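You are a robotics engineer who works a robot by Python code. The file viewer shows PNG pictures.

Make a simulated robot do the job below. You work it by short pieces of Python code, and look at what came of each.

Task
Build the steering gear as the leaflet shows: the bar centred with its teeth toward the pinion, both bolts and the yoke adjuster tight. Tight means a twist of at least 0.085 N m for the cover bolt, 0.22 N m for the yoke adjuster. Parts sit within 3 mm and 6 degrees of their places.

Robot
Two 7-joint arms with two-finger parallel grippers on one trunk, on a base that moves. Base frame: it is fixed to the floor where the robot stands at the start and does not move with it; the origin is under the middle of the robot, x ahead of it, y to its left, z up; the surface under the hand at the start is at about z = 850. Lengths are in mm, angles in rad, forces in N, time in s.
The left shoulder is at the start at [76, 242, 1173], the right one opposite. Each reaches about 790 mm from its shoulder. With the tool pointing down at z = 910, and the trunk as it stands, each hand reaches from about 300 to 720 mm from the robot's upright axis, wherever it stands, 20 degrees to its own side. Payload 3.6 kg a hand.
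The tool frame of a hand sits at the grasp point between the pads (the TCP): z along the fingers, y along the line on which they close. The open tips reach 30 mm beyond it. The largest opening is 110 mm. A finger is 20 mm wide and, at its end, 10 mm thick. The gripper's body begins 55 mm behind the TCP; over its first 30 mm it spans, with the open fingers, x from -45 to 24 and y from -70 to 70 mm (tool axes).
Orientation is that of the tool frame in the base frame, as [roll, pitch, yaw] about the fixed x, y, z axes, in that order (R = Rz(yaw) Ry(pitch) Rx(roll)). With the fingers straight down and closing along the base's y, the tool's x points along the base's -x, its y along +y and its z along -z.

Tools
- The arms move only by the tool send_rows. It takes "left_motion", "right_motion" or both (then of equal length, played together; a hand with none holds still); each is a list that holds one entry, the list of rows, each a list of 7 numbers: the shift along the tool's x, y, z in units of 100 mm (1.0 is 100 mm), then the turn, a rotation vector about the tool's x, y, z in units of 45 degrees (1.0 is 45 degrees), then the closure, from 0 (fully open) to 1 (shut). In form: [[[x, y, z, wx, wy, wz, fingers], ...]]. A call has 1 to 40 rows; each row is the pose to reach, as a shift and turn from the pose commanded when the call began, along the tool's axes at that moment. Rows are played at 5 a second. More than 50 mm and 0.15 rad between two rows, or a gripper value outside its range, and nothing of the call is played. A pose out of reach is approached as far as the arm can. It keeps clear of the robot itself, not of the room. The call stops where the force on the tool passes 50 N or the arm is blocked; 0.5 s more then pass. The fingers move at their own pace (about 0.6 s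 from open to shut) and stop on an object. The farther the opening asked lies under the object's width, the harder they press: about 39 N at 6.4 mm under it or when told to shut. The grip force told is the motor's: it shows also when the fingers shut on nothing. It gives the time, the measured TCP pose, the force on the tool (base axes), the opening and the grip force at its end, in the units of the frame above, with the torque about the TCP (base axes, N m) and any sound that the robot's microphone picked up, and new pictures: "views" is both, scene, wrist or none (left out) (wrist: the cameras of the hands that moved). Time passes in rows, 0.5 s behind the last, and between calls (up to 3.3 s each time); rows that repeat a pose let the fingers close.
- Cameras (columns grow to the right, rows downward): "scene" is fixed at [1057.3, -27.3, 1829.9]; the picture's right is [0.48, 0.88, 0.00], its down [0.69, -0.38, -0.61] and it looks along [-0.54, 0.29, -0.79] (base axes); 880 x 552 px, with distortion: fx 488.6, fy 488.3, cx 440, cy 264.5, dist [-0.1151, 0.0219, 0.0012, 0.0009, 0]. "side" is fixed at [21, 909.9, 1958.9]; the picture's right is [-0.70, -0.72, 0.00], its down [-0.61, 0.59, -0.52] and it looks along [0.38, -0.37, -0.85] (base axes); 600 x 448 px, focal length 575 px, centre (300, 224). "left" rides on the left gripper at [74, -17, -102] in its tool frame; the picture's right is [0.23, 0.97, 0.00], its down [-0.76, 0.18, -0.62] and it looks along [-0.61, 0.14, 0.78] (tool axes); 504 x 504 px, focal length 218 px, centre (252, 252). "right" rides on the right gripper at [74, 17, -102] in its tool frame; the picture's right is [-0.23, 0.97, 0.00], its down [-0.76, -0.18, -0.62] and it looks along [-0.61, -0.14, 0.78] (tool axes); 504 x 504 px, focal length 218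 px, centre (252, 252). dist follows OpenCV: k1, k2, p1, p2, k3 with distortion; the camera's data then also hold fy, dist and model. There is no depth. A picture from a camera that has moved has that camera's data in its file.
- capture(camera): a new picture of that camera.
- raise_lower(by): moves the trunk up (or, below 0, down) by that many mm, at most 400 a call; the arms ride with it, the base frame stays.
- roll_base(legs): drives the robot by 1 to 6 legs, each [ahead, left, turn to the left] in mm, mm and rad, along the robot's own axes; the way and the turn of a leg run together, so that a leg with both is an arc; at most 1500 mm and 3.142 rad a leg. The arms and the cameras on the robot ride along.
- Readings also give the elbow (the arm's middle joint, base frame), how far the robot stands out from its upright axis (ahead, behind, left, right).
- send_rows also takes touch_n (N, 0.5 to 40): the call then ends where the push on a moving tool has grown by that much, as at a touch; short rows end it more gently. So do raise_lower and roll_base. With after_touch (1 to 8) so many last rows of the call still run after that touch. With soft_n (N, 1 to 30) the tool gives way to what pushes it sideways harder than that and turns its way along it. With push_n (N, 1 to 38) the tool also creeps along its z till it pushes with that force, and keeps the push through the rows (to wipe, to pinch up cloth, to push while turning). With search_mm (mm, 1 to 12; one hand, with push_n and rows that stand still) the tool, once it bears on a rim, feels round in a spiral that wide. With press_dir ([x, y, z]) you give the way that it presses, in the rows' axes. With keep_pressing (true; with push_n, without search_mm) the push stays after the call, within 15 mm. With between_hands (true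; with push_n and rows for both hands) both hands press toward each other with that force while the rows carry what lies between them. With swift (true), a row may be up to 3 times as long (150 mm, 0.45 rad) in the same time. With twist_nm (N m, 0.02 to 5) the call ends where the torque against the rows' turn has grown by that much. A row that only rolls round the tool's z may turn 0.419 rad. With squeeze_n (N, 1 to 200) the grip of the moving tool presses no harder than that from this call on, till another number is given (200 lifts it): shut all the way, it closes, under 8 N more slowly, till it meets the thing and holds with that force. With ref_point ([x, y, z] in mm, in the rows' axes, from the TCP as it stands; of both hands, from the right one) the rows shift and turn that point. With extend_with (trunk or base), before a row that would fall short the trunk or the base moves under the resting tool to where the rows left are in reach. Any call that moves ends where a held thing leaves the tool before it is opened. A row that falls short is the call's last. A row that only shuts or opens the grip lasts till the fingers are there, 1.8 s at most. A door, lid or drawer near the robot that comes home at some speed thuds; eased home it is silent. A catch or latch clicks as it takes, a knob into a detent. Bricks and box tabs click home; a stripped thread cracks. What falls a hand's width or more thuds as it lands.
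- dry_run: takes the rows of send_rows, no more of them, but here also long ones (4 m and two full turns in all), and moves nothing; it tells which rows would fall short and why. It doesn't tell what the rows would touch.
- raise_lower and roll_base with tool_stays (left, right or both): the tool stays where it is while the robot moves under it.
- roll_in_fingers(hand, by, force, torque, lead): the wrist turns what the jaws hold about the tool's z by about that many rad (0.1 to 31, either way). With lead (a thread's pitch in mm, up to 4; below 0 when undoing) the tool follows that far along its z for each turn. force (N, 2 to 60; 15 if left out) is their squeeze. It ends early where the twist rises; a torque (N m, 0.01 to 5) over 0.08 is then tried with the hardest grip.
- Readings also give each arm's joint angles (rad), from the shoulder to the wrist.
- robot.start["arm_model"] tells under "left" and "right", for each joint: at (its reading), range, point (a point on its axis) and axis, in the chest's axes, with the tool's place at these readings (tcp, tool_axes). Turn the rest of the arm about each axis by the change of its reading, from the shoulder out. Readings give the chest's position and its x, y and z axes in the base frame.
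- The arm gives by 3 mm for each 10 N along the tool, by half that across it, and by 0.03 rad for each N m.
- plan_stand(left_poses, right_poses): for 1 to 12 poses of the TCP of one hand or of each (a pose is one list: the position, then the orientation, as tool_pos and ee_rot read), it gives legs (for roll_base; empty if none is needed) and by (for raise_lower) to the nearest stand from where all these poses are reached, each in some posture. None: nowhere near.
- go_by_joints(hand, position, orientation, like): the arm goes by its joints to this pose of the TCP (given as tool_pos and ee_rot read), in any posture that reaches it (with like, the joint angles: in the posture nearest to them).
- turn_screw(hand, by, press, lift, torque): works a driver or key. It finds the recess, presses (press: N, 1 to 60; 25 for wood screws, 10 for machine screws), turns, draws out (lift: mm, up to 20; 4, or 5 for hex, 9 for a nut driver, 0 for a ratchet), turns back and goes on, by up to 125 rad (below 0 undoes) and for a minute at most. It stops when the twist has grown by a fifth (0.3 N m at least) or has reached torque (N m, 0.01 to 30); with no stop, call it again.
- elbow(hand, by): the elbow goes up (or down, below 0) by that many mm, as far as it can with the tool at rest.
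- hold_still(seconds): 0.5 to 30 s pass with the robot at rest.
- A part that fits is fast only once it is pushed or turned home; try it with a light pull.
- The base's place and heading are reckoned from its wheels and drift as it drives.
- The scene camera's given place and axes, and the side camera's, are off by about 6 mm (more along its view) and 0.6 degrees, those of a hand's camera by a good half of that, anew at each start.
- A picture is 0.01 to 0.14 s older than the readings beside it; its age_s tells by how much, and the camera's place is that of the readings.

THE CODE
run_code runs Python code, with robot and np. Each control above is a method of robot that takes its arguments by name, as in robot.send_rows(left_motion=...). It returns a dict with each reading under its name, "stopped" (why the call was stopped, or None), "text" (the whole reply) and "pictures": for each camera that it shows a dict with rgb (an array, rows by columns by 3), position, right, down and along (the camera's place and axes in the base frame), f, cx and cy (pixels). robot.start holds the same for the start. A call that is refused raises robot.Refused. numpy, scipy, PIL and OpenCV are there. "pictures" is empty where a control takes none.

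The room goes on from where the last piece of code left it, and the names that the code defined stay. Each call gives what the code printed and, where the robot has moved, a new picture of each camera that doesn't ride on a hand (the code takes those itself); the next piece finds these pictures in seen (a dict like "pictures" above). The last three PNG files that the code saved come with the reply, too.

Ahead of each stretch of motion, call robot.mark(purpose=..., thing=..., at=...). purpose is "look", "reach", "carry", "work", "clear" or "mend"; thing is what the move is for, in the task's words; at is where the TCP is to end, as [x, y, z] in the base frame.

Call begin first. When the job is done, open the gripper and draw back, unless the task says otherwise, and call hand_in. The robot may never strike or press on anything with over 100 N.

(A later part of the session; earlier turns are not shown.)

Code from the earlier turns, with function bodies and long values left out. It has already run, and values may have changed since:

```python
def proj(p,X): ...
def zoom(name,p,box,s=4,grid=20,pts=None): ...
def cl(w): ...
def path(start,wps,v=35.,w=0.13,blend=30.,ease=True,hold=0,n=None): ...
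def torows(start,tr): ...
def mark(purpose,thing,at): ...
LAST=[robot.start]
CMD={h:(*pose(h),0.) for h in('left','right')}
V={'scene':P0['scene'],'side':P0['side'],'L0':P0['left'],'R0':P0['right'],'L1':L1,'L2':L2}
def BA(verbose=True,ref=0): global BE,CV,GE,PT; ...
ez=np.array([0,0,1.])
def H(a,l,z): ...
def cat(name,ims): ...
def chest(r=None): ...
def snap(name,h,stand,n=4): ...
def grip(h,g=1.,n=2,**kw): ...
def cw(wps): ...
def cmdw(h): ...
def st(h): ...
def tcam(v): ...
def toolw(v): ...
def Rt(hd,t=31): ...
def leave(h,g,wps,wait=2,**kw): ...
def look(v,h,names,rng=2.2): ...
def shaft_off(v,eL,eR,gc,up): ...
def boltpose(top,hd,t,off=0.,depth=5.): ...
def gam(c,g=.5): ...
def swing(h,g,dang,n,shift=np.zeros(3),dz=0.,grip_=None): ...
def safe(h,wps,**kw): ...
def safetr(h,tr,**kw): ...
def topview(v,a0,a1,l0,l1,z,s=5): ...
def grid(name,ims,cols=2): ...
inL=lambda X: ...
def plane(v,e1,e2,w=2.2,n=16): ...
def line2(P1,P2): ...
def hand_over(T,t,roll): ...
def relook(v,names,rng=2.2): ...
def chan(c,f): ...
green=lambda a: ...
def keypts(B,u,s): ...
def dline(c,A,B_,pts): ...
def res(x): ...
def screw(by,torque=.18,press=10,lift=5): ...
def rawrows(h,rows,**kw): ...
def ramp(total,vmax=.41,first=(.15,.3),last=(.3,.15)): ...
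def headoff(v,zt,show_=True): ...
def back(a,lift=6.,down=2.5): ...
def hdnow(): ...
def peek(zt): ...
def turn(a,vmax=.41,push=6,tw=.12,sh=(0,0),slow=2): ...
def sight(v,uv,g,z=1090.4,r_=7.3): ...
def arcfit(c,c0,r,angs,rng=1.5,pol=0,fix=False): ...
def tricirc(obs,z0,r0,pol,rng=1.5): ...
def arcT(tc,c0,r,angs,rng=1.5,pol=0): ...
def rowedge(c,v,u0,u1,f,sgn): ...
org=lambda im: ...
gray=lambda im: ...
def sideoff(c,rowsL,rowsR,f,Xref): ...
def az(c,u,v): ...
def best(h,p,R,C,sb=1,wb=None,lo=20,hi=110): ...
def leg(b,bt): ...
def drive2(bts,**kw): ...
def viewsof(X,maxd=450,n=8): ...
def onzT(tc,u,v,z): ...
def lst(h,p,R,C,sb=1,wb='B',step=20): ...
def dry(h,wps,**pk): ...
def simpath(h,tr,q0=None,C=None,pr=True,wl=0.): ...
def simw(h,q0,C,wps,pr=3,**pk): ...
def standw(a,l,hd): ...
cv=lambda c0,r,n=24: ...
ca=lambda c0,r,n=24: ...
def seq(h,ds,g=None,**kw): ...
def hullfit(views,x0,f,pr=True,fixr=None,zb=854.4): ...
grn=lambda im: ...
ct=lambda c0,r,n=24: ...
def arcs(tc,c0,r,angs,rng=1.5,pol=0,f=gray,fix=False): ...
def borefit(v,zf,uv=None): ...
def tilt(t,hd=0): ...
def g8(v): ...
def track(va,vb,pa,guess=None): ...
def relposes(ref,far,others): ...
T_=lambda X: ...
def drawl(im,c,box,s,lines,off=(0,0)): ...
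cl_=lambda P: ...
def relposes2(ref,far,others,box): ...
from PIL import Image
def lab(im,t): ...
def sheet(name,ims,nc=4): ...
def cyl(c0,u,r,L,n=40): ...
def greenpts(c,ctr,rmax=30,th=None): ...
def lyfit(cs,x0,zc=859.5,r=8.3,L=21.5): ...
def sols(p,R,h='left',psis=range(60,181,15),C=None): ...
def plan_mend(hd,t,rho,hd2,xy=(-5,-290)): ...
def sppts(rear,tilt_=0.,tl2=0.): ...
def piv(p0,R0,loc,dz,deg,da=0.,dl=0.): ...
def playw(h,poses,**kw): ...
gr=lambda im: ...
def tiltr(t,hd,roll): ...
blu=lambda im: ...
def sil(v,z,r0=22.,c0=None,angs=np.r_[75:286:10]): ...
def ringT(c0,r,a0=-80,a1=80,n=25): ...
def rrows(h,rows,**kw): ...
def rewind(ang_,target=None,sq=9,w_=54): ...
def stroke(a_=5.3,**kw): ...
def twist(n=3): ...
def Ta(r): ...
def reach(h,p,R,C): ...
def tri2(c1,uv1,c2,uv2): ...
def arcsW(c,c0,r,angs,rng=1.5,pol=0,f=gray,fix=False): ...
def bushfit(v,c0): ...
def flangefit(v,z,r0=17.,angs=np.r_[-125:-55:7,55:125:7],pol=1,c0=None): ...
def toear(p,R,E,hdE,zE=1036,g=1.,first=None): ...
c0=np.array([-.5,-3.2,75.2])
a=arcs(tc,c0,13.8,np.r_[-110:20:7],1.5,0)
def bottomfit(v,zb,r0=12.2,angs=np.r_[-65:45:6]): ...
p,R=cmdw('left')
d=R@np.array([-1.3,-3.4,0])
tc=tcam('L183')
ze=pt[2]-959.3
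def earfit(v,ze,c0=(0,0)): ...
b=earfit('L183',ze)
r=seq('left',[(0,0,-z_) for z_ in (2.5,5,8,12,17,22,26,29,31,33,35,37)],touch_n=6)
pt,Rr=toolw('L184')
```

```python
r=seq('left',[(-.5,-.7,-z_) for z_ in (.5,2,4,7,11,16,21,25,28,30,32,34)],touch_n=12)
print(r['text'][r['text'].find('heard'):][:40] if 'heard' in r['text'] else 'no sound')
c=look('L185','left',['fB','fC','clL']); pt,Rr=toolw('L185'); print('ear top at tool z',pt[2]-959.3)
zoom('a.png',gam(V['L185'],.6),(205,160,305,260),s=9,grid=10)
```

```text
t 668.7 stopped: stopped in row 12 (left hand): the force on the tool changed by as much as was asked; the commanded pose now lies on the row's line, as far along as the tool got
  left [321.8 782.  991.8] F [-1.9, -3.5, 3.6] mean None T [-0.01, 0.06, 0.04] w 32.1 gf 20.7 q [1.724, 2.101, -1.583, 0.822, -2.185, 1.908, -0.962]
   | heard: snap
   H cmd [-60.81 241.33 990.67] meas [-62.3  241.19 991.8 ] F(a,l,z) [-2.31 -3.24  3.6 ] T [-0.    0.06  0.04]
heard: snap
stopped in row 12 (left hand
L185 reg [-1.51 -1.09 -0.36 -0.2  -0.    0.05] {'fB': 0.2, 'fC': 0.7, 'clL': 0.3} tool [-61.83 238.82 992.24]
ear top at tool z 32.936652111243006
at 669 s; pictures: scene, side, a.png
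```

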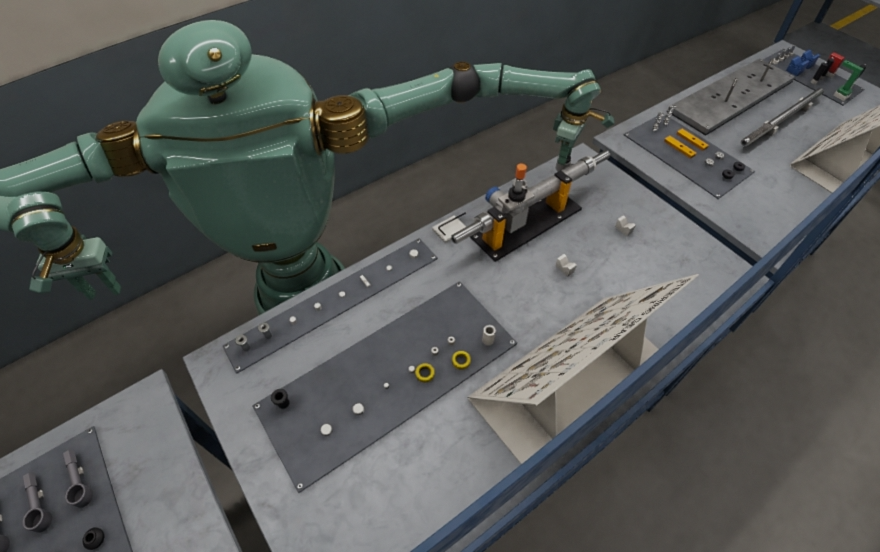

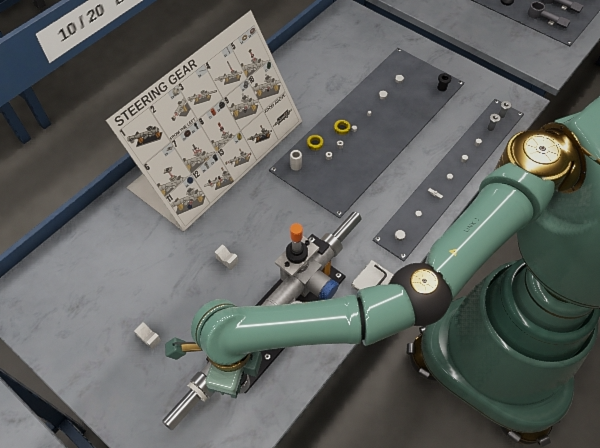

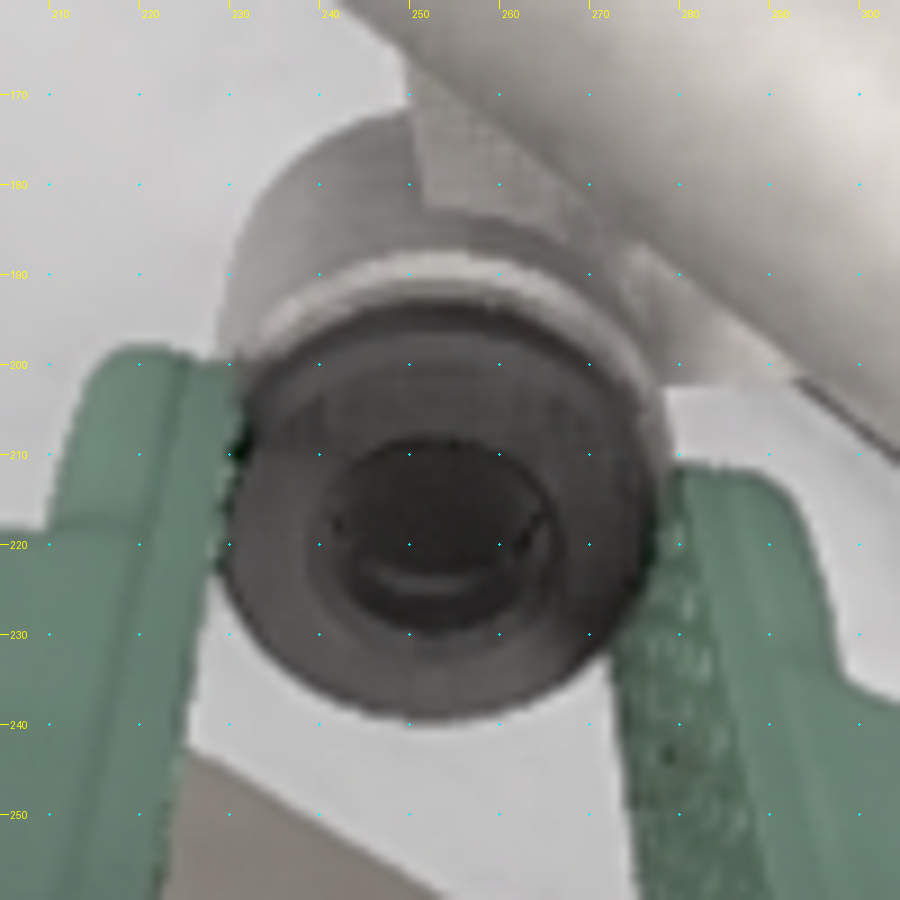

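```python
mark('work','black bush',H(-61,241,992.6))
r=seq('left',[(-.3,-.4,1.2),(-.3,-.4,2.1),(-.3,-.4,2.1),(-.3,-.4,2.1)])
print(r['text'][r['text'].find('heard'):][:40] if 'heard' in r['text'] else 'no sound')
```

```text
t 669.6 stopped: None
  left [321.8 782.  991.8] F [-2.9, -0.4, -4.6] mean [-2.44, -1.2, -4.43] T [0.08, 0.07, 0.04] w 32.1 gf 20.9 q [1.721, 2.107, -1.581, 0.836, -2.185, 1.908, -0.953]
   H cmd [-61.11 240.93 992.77] meas [-62.3  241.19 991.8 ] F(a,l,z) [-2.93 -0.05 -4.6 ] T [0.09 0.06 0.04]
no sound
at 670 s; pictures: scene, side
```

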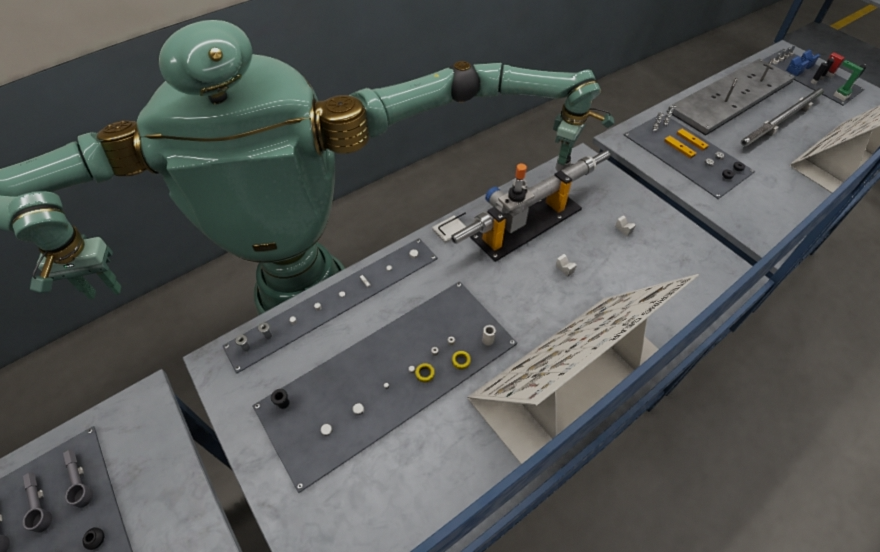

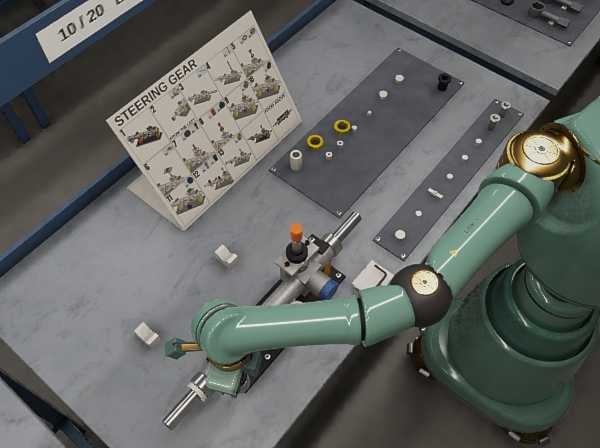

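```python
p,R=cmdw('left'); g=cl(46)
def fromear(p,R,E,hdE,tgt,Rg,g,mid=(125,-380,1025)):
    w=[(p+45*ez,R,g)]
    w+=[(H(10,170,1058),Rt(hdE*.9,0),g)] if E[1]>150 else [(H(28,85,1058),Rt(hdE*.9,0),g)]
    return w+[(H(88,-40,1058),Rt(hdE*.4,0),g),(H(*mid),Rt(-12,0),g),(tgt+28*ez,Rg,g),(tgt,Rg,g)]
RG2=Rt(-25,0); tgt=H(70,-686.4,942)
wps=fromear(p,R,(-60,238),25,tgt,RG2,g)
tr=leave('left',cl(42),wps,wait=2,v=38,w=.13,blend=30); print(len(tr))
mark('clear','black bush',p+45*ez)
n1=5
r=safetr('left',tr[:n1]) if False else None
print(robot.dry_run(left_motion=[torows(CMD['left'],tr)])['text'])
```

```text
32
every row is in reach
at 670 s; pictures: scene, side
```

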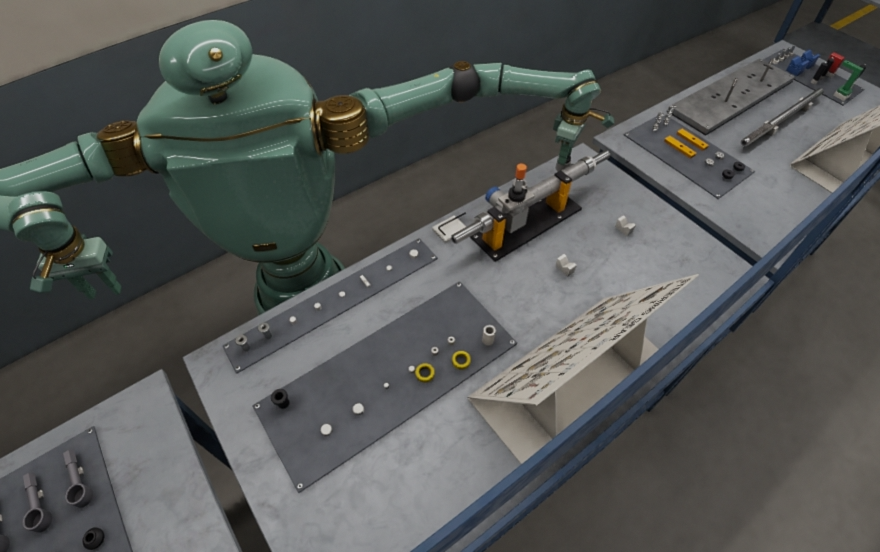

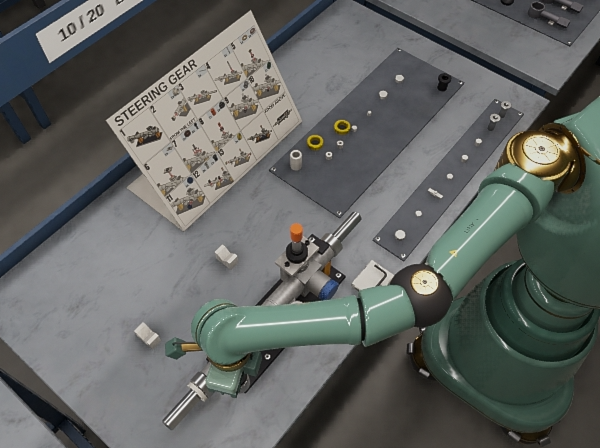

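```python
def letgo(h,w_,rise,n=2):
    p,R=cmdw(h); g_=cl(w_); z=R[:,2]
    return playw(h,[(p,R,g_)]*n+[(p-z*rise*s,R,g_) for s in (.35,1)])
mark('clear','black bush',p+16*ez)
r=letgo('left',42,16)
snap('L186','left',6)
mark('reach','black bush',H(70,-686.4,917))
r=safe('left',wps,v=38,w=.13,blend=30)
c=look('L187','left',['sC','sD','pg1','pg3','pg4','tC','tD'])
pt,Rr=toolw('L187'); zt=pt[2]-891.8; print(zt,Rr.T@(H(70,-686.4,891.8)-pt))
a=flangefit('L187',zt+1.2,angs=np.r_[60:300:8]); print(a)
tc=tcam('L187'); cat('a.png',[zoom(None,gam(c,.6),(200,150,310,250),s=7,grid=0,pts=proj(tc,ringT(a[0],a[1],0,360,30))),zoom(None,gam(V['L186'],.6),(200,150,310,250),s=7,grid=0)])
```

```text
t 672.6 stopped: None
  left [ 321.8  781.4 1009.6] F [0.2, 0.6, 0.7] mean None T [-0.03, 0.0, -0.01] w 42.1 gf 0.0 q [1.658, 2.11, -1.527, 0.836, -2.175, 1.937, -0.974]
   H cmd [ -61.06  240.96 1008.77] meas [ -62.35  240.59 1009.6 ] F(a,l,z) [0.27 0.57 0.7 ] T [-0.03  0.   -0.01]
t 679.0 stopped: None
  left [ 546.2 -129.7  943.3] F [0.4, 0.5, -0.1] mean None T [-0.01, 0.0, 0.01] w 46.0 gf 0.1 q [1.534, 0.239, -1.456, 1.269, -2.384, 1.93, 0.454]
   H cmd [  70.  -686.4  942. ] meas [  70.35 -688.3   943.3 ] F(a,l,z) [ 0.46  0.45 -0.1 ] T [-0.01  0.    0.01]
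L187 reg [ 0.58 -0.61  0.3  -0.05  0.03 -0.13] {'sC': 0.6, 'pg3': 0.1, 'pg4': 0.2, 'tC': 1.1} tool [  69.43 -687.15  942.97]
51.17183126979978 [ 0.24 -0.94 51.17]
(array([-0.99, -1.67, 52.37]), np.float64(17.12), np.float64(0.16))
at 679 s; pictures: scene, side, a.png
```

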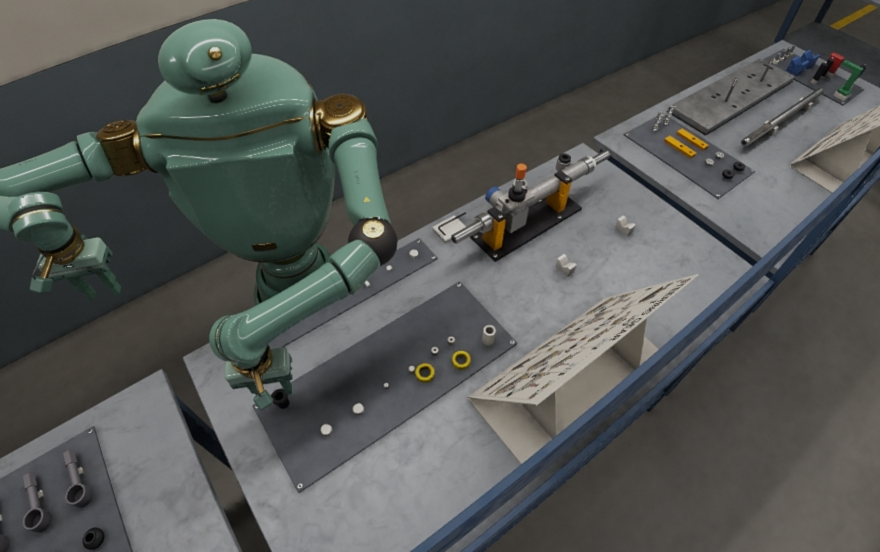

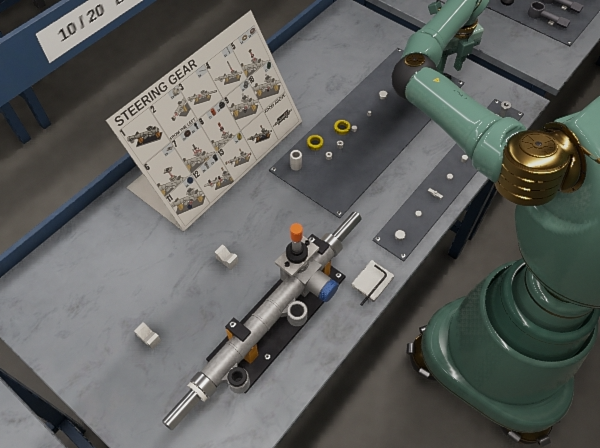

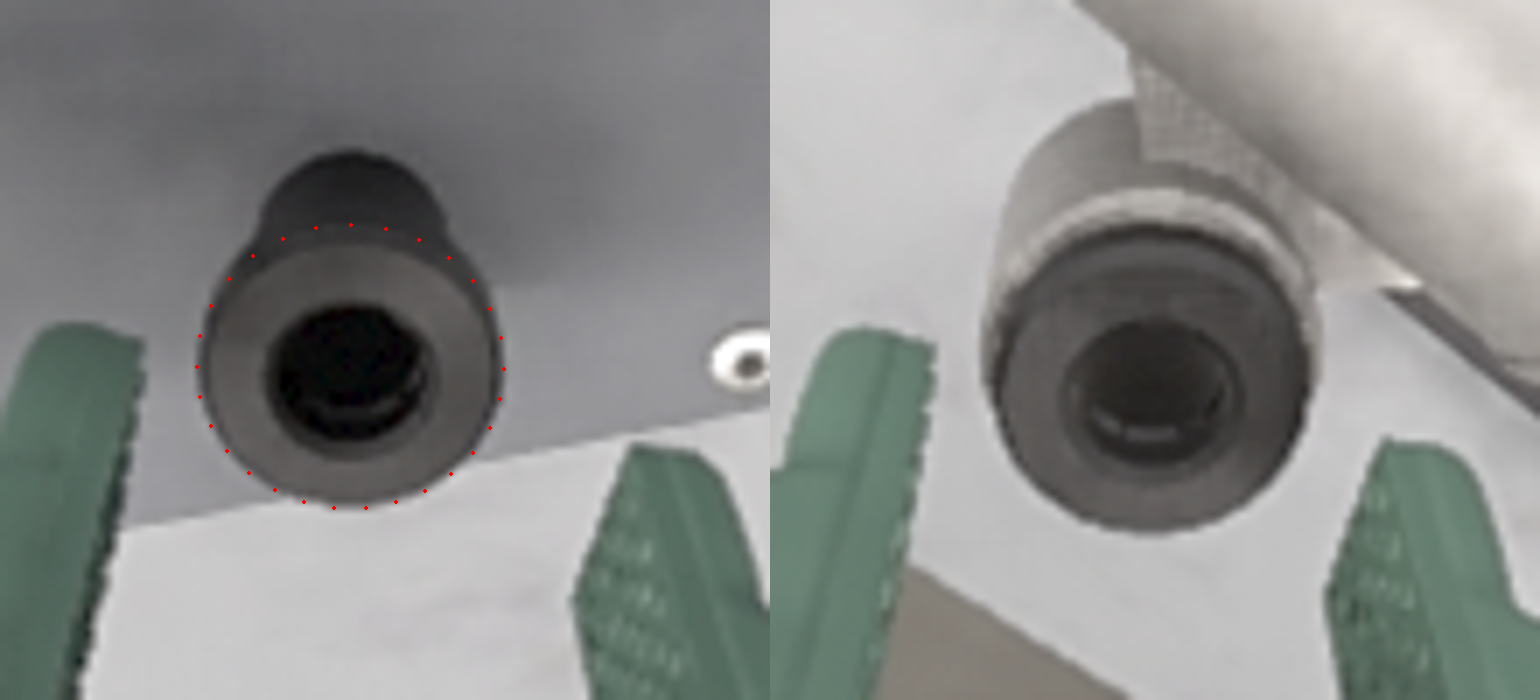

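```python
p,R=cmdw('left'); d=R@np.array([-.7,-1.7,26.0])
tr=path(CMD['left'],cw([(p+d*[1,1,.5],R,cl(44)),(p+d,R,cl(42))]),v=11,w=.1,blend=3)
r=safetr('left',tr,touch_n=4)
c=look('L188','left',['sC','sD','pg1','pg3','pg4','tC','tD']); pt,Rr=toolw('L188'); zt=pt[2]-891.8; print(zt,flangefit('L188',zt+1.2,angs=np.r_[60:140:8,220:300:8]))
if not r['stopped'] and 23<zt<26.5:
    r=grip('left',1.,n=4,squeeze_n=26)
snap('L189','left',6)
cat('a.png',[zoom(None,gam(V[v],.6),(200,165,310,265),s=7,grid=0) for v in ('L181','L189')])
```

```text
t 680.6 stopped: None
  left [ 546.4 -126.4  917.1] F [-0.5, -0.3, -0.1] mean None T [-0.02, 0.04, 0.0] w 43.2 gf 0.1 q [1.487, 0.239, -1.463, 1.257, -2.398, 1.88, 0.466]
   H cmd [  70.08 -684.56  916.  ] meas [  70.88 -685.04  917.1 ] F(a,l,z) [-0.53 -0.24 -0.1 ] T [-0.02  0.04  0.  ]
L188 reg [-1.22 -0.1  -0.04 -0.01  0.06  0.07] {'sC': 0.1, 'pg4': 0.1} tool [  70.   -685.29  917.21]
25.41239031684188 (array([-0.55,  0.41, 26.61]), np.float64(17.13), np.float64(0.19))
t 681.9 stopped: None
  left [ 546.7 -126.8  916.7] F [0.8, -0.7, 0.5] mean [-0.03, 0.0, -0.22] T [0.01, 0.0, 0.0] w 32.2 gf 23.2 q [1.487, 0.236, -1.464, 1.25, -2.396, 1.88, 0.464]
at 682 s; pictures: scene, side, a.png
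```

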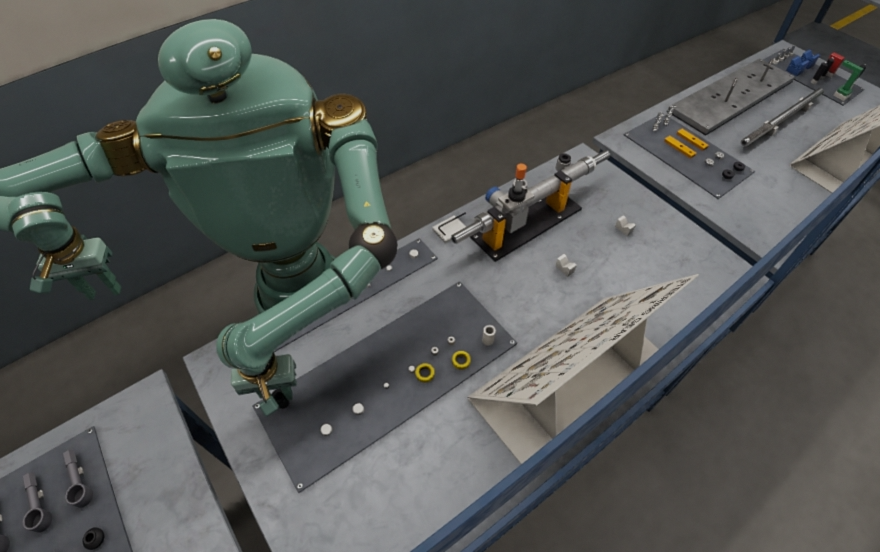

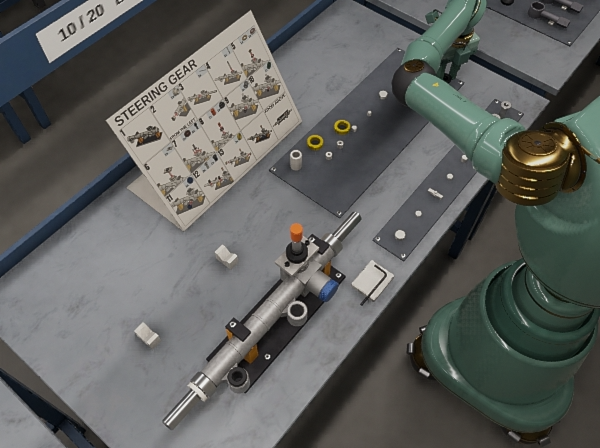

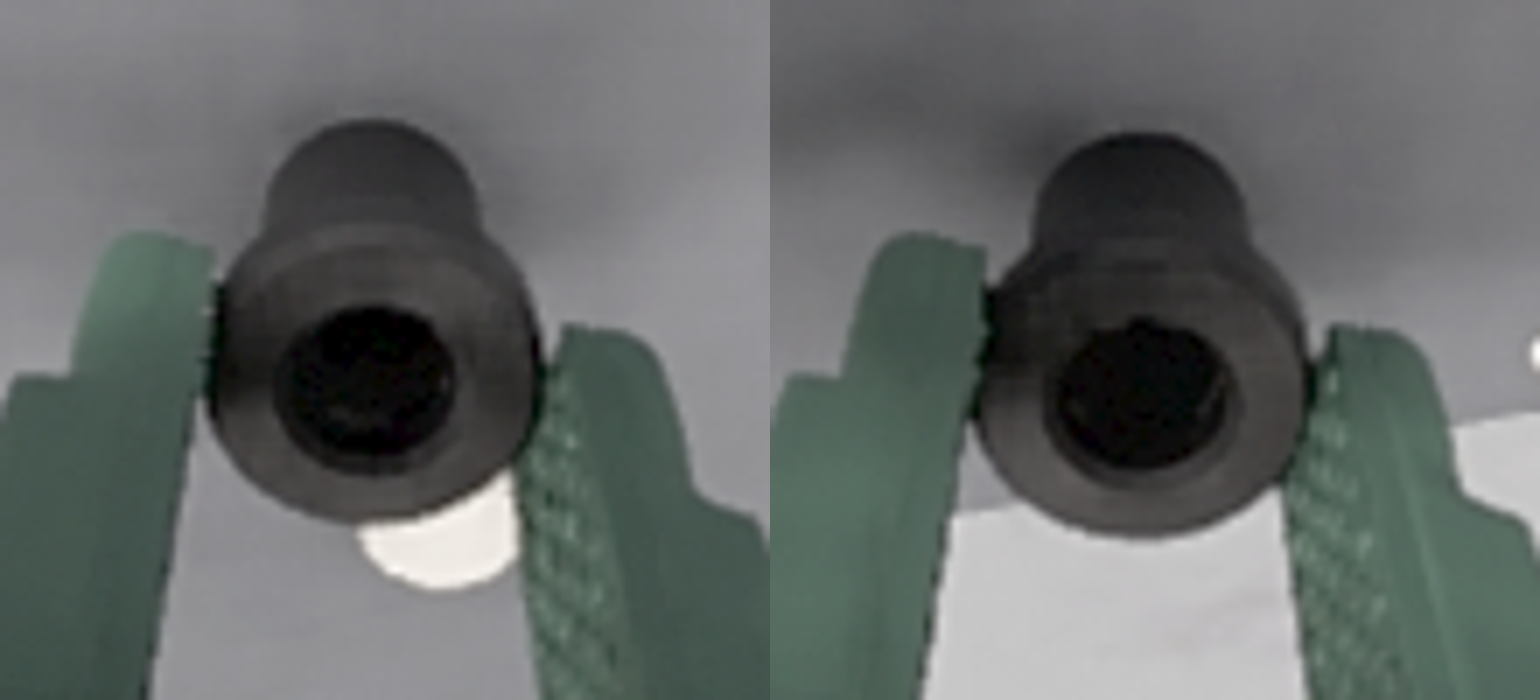

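```python
p,R=cmdw('left')
wps=toear(p,R,(-60.6,75.2),-10,zE=1035)
d_=dry('left',wps+[(H(-60.6,75.2,990),Rt(-10,0),1.)],v=36,w=.13,blend=35); print(d_)
if 'every row' in d_[1]:
    mark('carry','black bush',H(-60.6,75.2,991))
    r=safe('left',wps,v=36,w=.13,blend=35)
    c=look('L190','left',['fA','fB','fC','fD','clL','clR'])
    pt,Rr=toolw('L190'); e_=Rr.T@(PT['ear1']-pt); print('ear in tool',e_)
    b=earfit('L190',pt[2]-959.3,e_[:2]); print(b,bottomfit('L190',61.5)); tc=tcam('L190')
    Image.fromarray(c['rgb']).resize((1008,1008),Image.LANCZOS).save('b.png')
    zoom('a.png',gam(V['L190'],.6),(215,155,285,215),s=13,grid=0,pts=proj(tc,ringT(b[0],b[1],0,360,40)))
```

```text
(30, 'every row is in reach')
t 688.1 stopped: None
  left [ 340.6  616.8 1034.5] F [-0.3, -0.3, -0.1] mean None T [0.02, 0.04, 0.0] w 32.2 gf 23.1 q [1.688, 2.412, -1.445, 1.778, -2.213, 2.049, -0.993]
   H cmd [ -60.6   75.2 1035. ] meas [ -60.01   74.94 1034.5 ] F(a,l,z) [-0.33 -0.26 -0.1 ] T [0.02 0.04 0.  ]
L190 reg [ 0.01 -1.62 -0.67  0.01 -0.21 -0.4 ] {'fA': 1.7, 'fB': 0.3, 'fC': 2.9, 'fD': 0.7, 'clL': 0.3, 'clR': 0.4} tool [ -61.43   74.29 1034.79]
ear in tool [-0.11 -1.11 75.12]
(array([-0.38, -1.73, 75.49]), np.float64(18.3), np.float64(0.26)) (array([-0.23,  0.6 , 61.5 ]), np.float64(12.2), np.float64(0.18))
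at 688 s; pictures: scene, side, b.png, a.png
```

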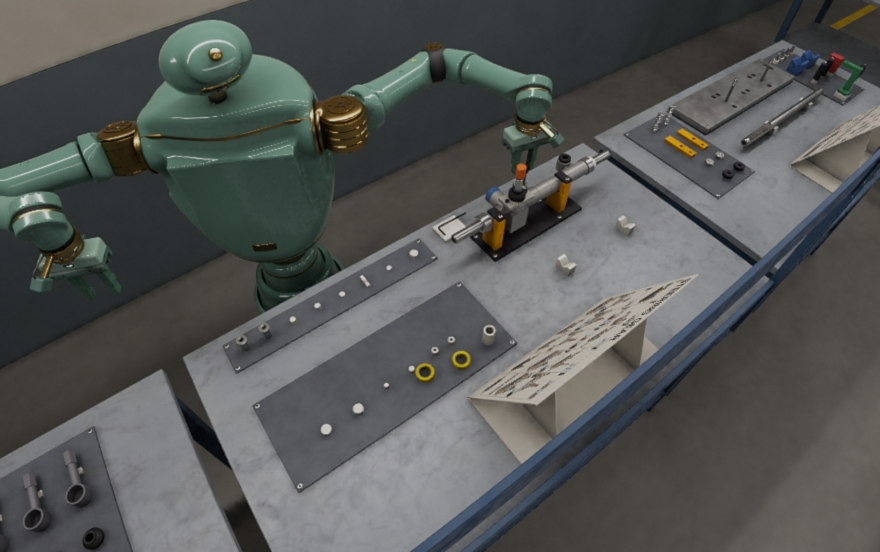

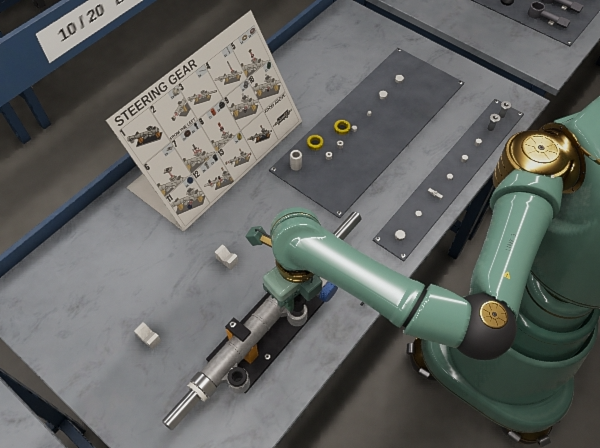

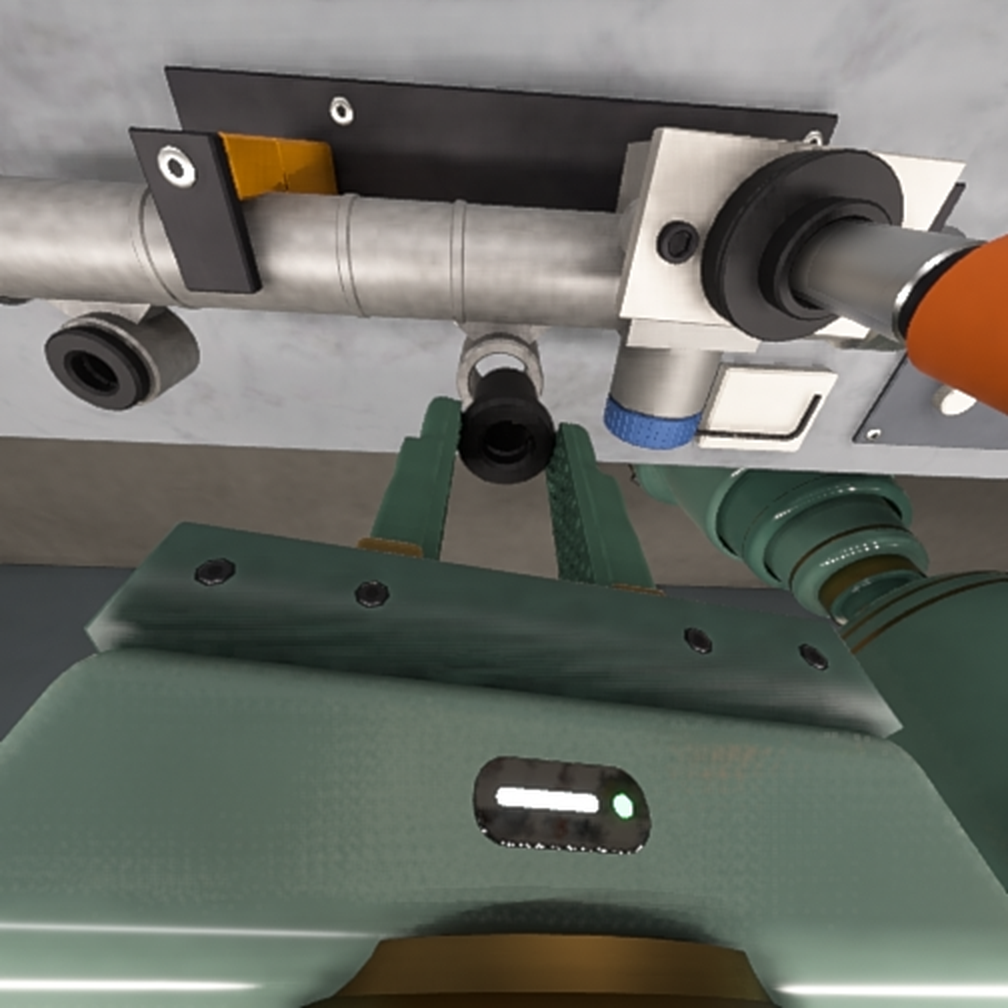

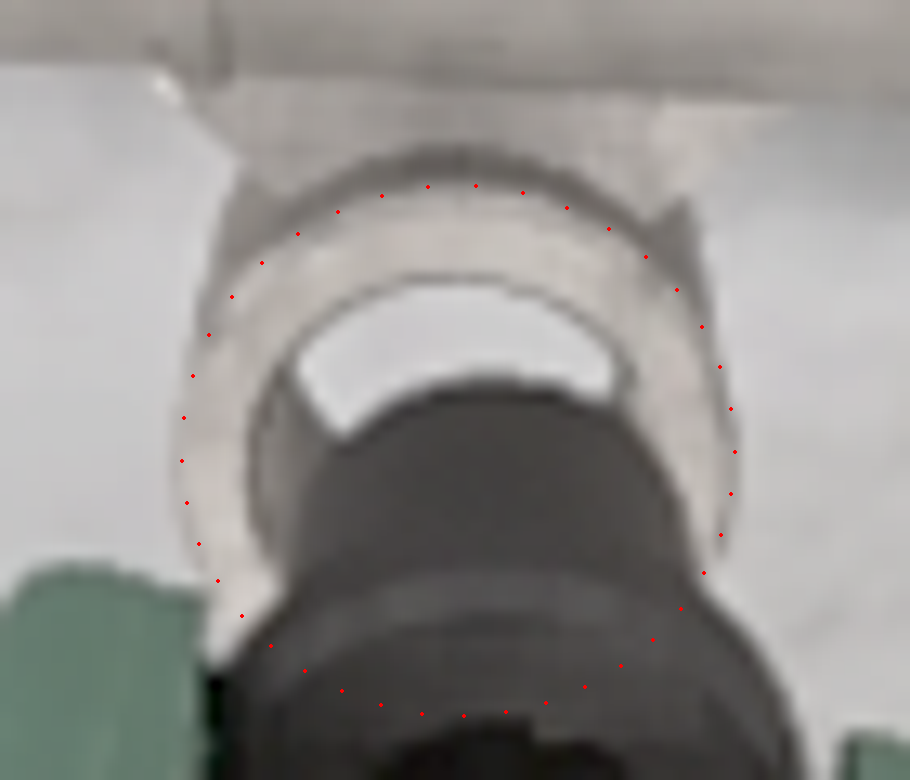

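```python
p,R=cmdw('left'); d=R@np.array([.1,-2.0,0])
r=playw('left',[(p+d*.6-2*ez,R,1.),(p+d-5.5*ez,R,1.),(p+d-9*ez,R,1.),(p+d-10.5*ez,R,1.)],touch_n=4)
c=look('L191','left',['fB','fD','clL','clR']); tc=tcam('L191'); pt,Rr=toolw('L191'); ze=pt[2]-959.3; print(ze)
b=earfit('L191',ze,(-.3,.3)); print(b, earfit('L184',62.,(.8,.3)))
cat('a.png',[zoom(None,gam(V[v],.6),(220,160,285,210),s=12,grid=0) for v in ('L183','L191')])
```

```text
t 689.4 stopped: None
  left [ 339.3  618.8 1024.6] F [0.5, -0.5, -0.7] mean None T [0.01, 0.0, 0.02] w 32.2 gf 22.8 q [1.705, 2.414, -1.48, 1.772, -2.217, 2.021, -0.988]
   H cmd [ -60.15   77.15 1024.5 ] meas [ -61.11   77.06 1024.6 ] F(a,l,z) [ 0.44 -0.56 -0.7 ] T [ 0.01 -0.    0.02]
L191 reg [-1.31  0.7  -1.37 -0.21 -0.23 -0.28] {'fB': 0.6, 'fD': 2.3, 'clL': 0.3, 'clR': 0.6} tool [ -61.23   78.72 1021.79]
62.48769445446044
(array([ 0.33,  0.02, 62.49]), np.float64(18.3), np.float64(0.43)) (array([-0.03,  0.6 , 62.  ]), np.float64(18.3), np.float64(0.38))
at 689 s; pictures: scene, side, a.png
```

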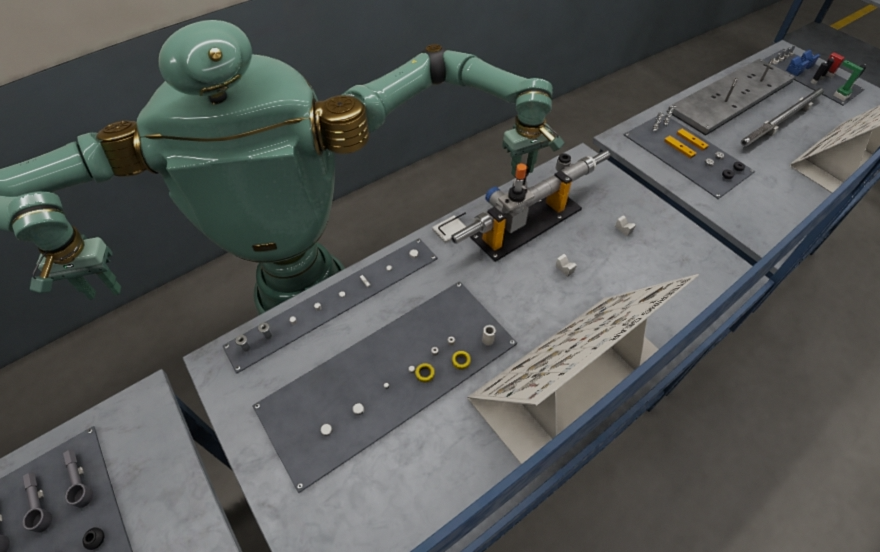

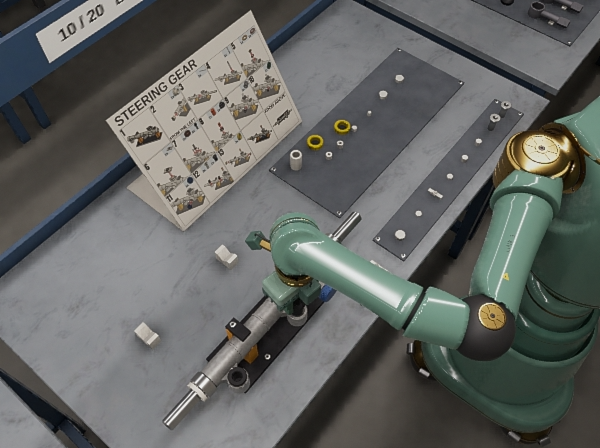

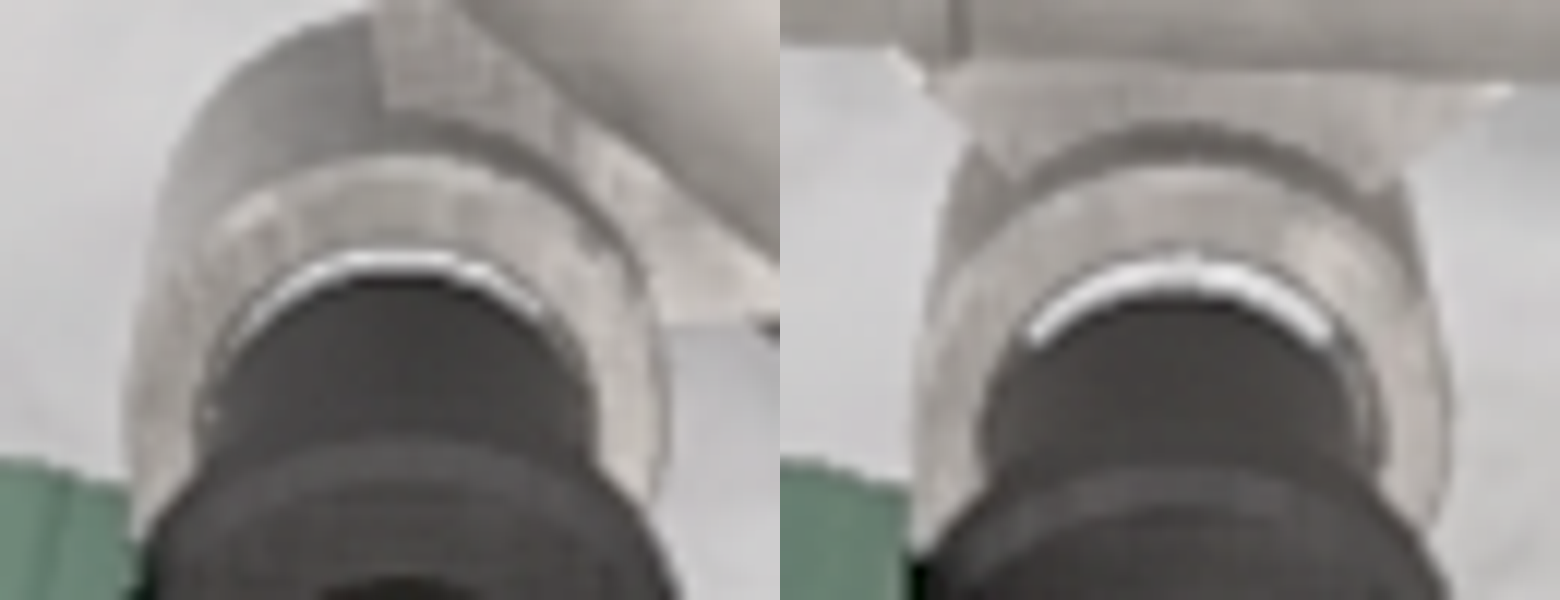

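```python
p,R=cmdw('left'); d=R@np.array([0,.4,0])
r=playw('left',[(p+d-z_*ez,R,1.) for z_ in (2,4,6,9,13,18,23,28,31,33,35,37,39)],touch_n=13)
print(r['text'][r['text'].find('heard'):][:20] if 'heard' in r['text'] else 'no sound')
snap('L192','left',6)
cat('a.png',[zoom(None,gam(V[v],.6),(205,160,305,260),s=7,grid=10) for v in ('L185','L192')])
```

```text
t 692.2 stopped: None
  left [339.8 617.8 991.3] F [-0.7, 2.4, 11.9] mean None T [0.0, 0.02, 0.08] w 32.2 gf 22.7 q [1.787, 2.417, -1.588, 1.778, -2.255, 1.96, -0.955]
   | heard: snap
   H cmd [-60.22  76.76 985.5 ] meas [-60.71  76.01 991.3 ] F(a,l,z) [-0.4   2.47 11.9 ] T [0.   0.02 0.08]
heard: snap
at 692 s; pictures: scene, side, a.png
```

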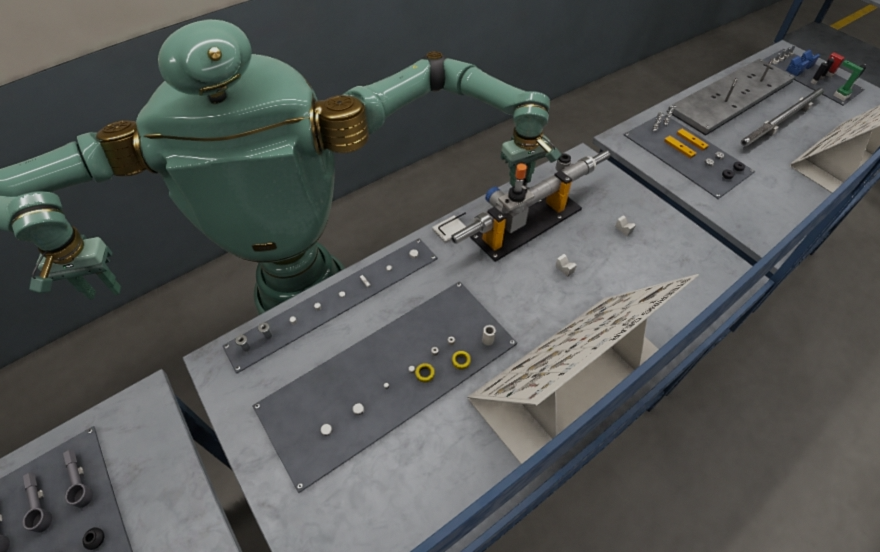

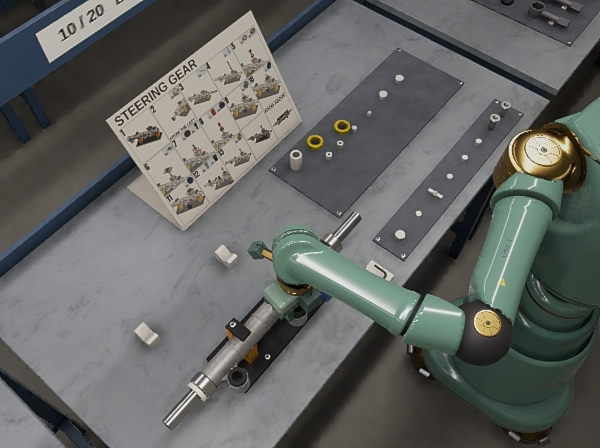

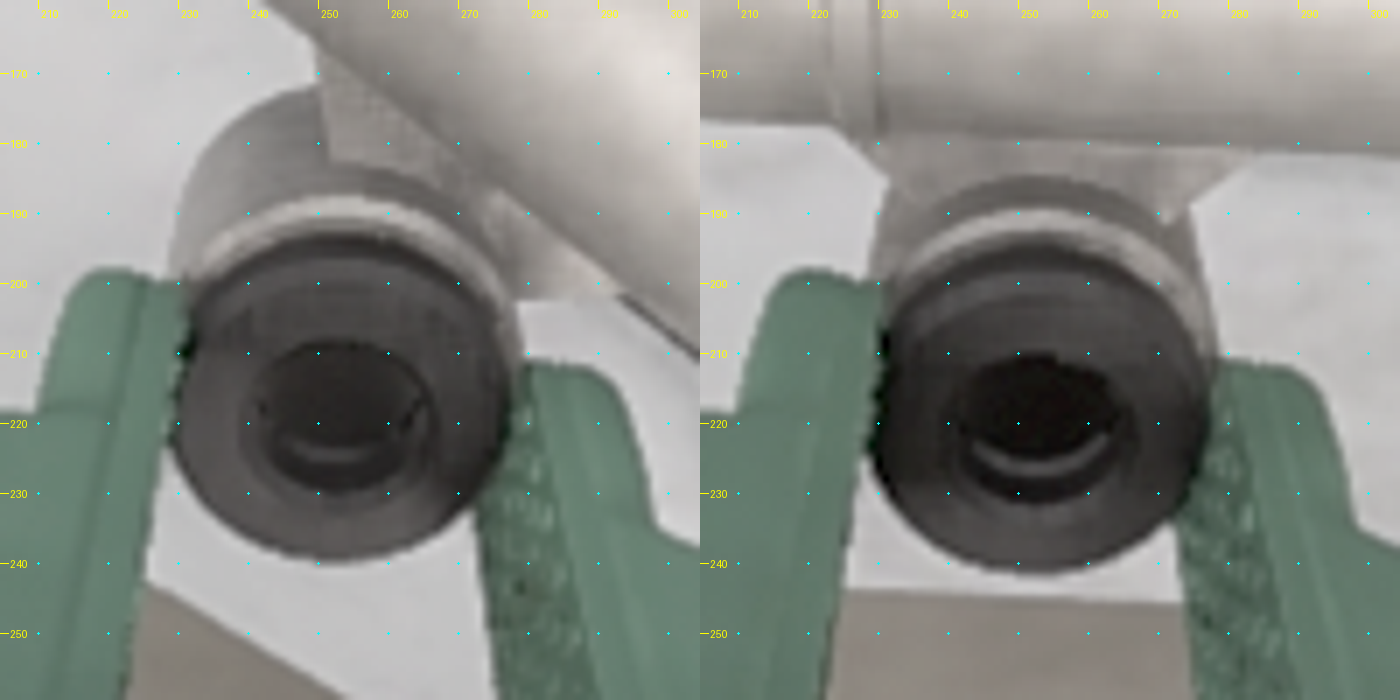

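```python
mark('work','black bush',H(-60.5,76.5,992))
r=seq('left',[(0,0,3),(0,0,5.6),(0,0,6.6),(0,0,6.6),(0,0,6.6)])
print(r['text'][r['text'].find('heard'):][:40] if 'heard' in r['text'] else 'no sound')
p,R=cmdw('left'); RG3=Rt(-30,0); g=cl(38)
wps=fromear(p+16*ez,R,(-60,75),-10,H(-97.5,-643,942),RG3,g,mid=(100,-350,1025))
print(dry('left',wps,v=38,w=.13,blend=30)); simw('left',np.array(LAST[0]['left_joint angles']),chest(),wps,v=38,blend=30)
```

```text
t 693.4 stopped: None
  left [339.9 617.9 991.3] F [0.8, -2.3, -4.1] mean [-0.75, -1.36, -4.76] T [0.04, -0.01, 0.08] w 32.2 gf 22.9 q [1.782, 2.421, -1.585, 1.782, -2.251, 1.958, -0.953]
   H cmd [-60.22  76.76 992.1 ] meas [-60.6  76.1 991.3] F(a,l,z) [ 0.52 -2.38 -4.1 ] T [ 0.04 -0.01  0.08]
no sound
(28, 'every row is in reach')
28 margins [1.21 0.15 1.01 0.35 0.46 0.7  2.  ] end [ 1.52  0.29 -1.55  1.92 -2.4   1.96  0.96] elb [  25. -387. 1127.]
at 693 s; pictures: scene, side
```

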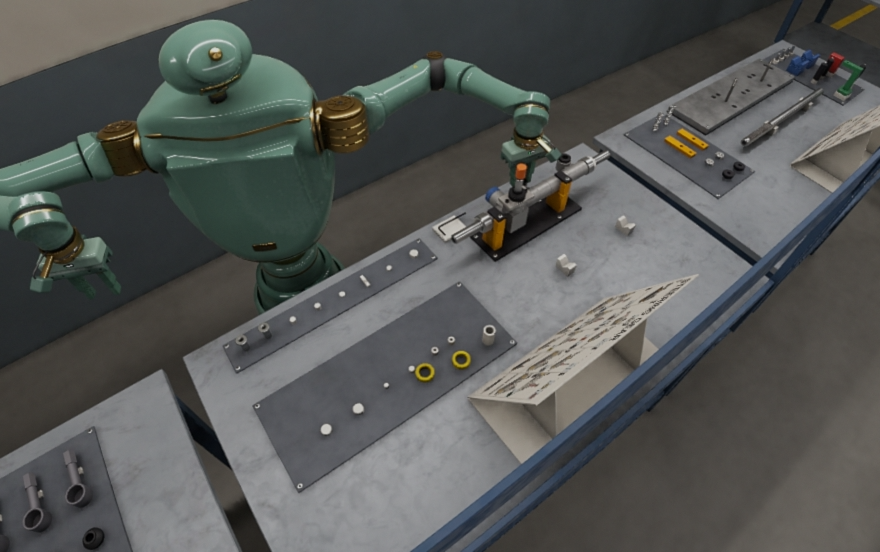

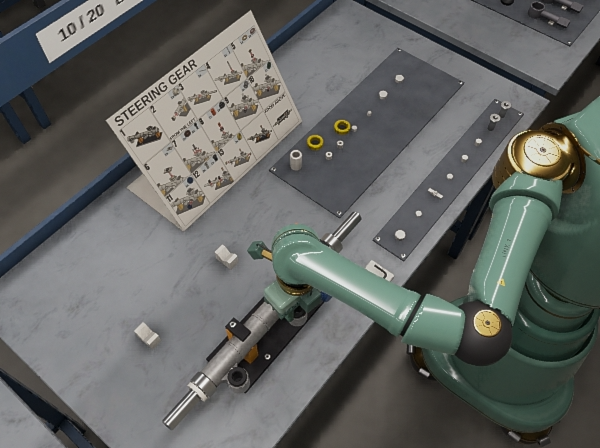

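```python
mark('clear','black bush',p+16*ez)
r=letgo('left',42,16)
snap('L193','left',6)
mark('reach','steel sleeve',H(-97.5,-643,916))
r=safe('left',wps,v=38,w=.13,blend=30)
c=look('L194','left',['sC','tC','tD','p4','p5','pg3','pg4'])
pt,Rr=toolw('L194'); zt=pt[2]-893.5; print(zt,Rr.T@(H(-97.5,-643,893.5)-pt))
Image.fromarray(c['rgb']).resize((1008,1008),Image.LANCZOS).save('b.png')
cat('a.png',[zoom(None,gam(c,.8),(210,155,350,255),s=7,grid=10),zoom(None,gam(V['L193'],.6),(200,150,310,250),s=7,grid=0)])
```

```text
t 696.0 stopped: None
  left [ 340.4  617.4 1009.6] F [-0.2, 0.2, -0.2] mean None T [0.0, 0.05, 0.03] w 41.9 gf 0.0 q [1.737, 2.417, -1.527, 1.782, -2.227, 1.986, -0.963]
   H cmd [ -60.22   76.76 1008.1 ] meas [ -60.15   75.56 1009.6 ] F(a,l,z) [-0.17  0.22 -0.2 ] T [0.01 0.05 0.03]
t 702.0 stopped: None
  left [ 374.6 -102.3  943.8] F [-0.1, 1.2, -0.4] mean None T [-0.02, -0.02, 0.03] w 38.3 gf 0.0 q [1.531, 0.293, -1.55, 1.932, -2.391, 1.963, 0.967]
   H cmd [ -97.5 -643.   942. ] meas [ -97.67 -643.98  943.8 ] F(a,l,z) [ 0.05  1.2  -0.4 ] T [-0.02 -0.02  0.03]
L194 reg [ 0.06 -0.56 -0.08 -0.03 -0.01  0.16] {'tC': 0.1, 'tD': 0.1, 'p4': 0.2, 'p5': 0.1} tool [ -98.23 -643.65  943.05]
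49.549361171754526 [ 0.31 -0.69 49.55]
at 702 s; pictures: scene, side, b.png, a.png
```

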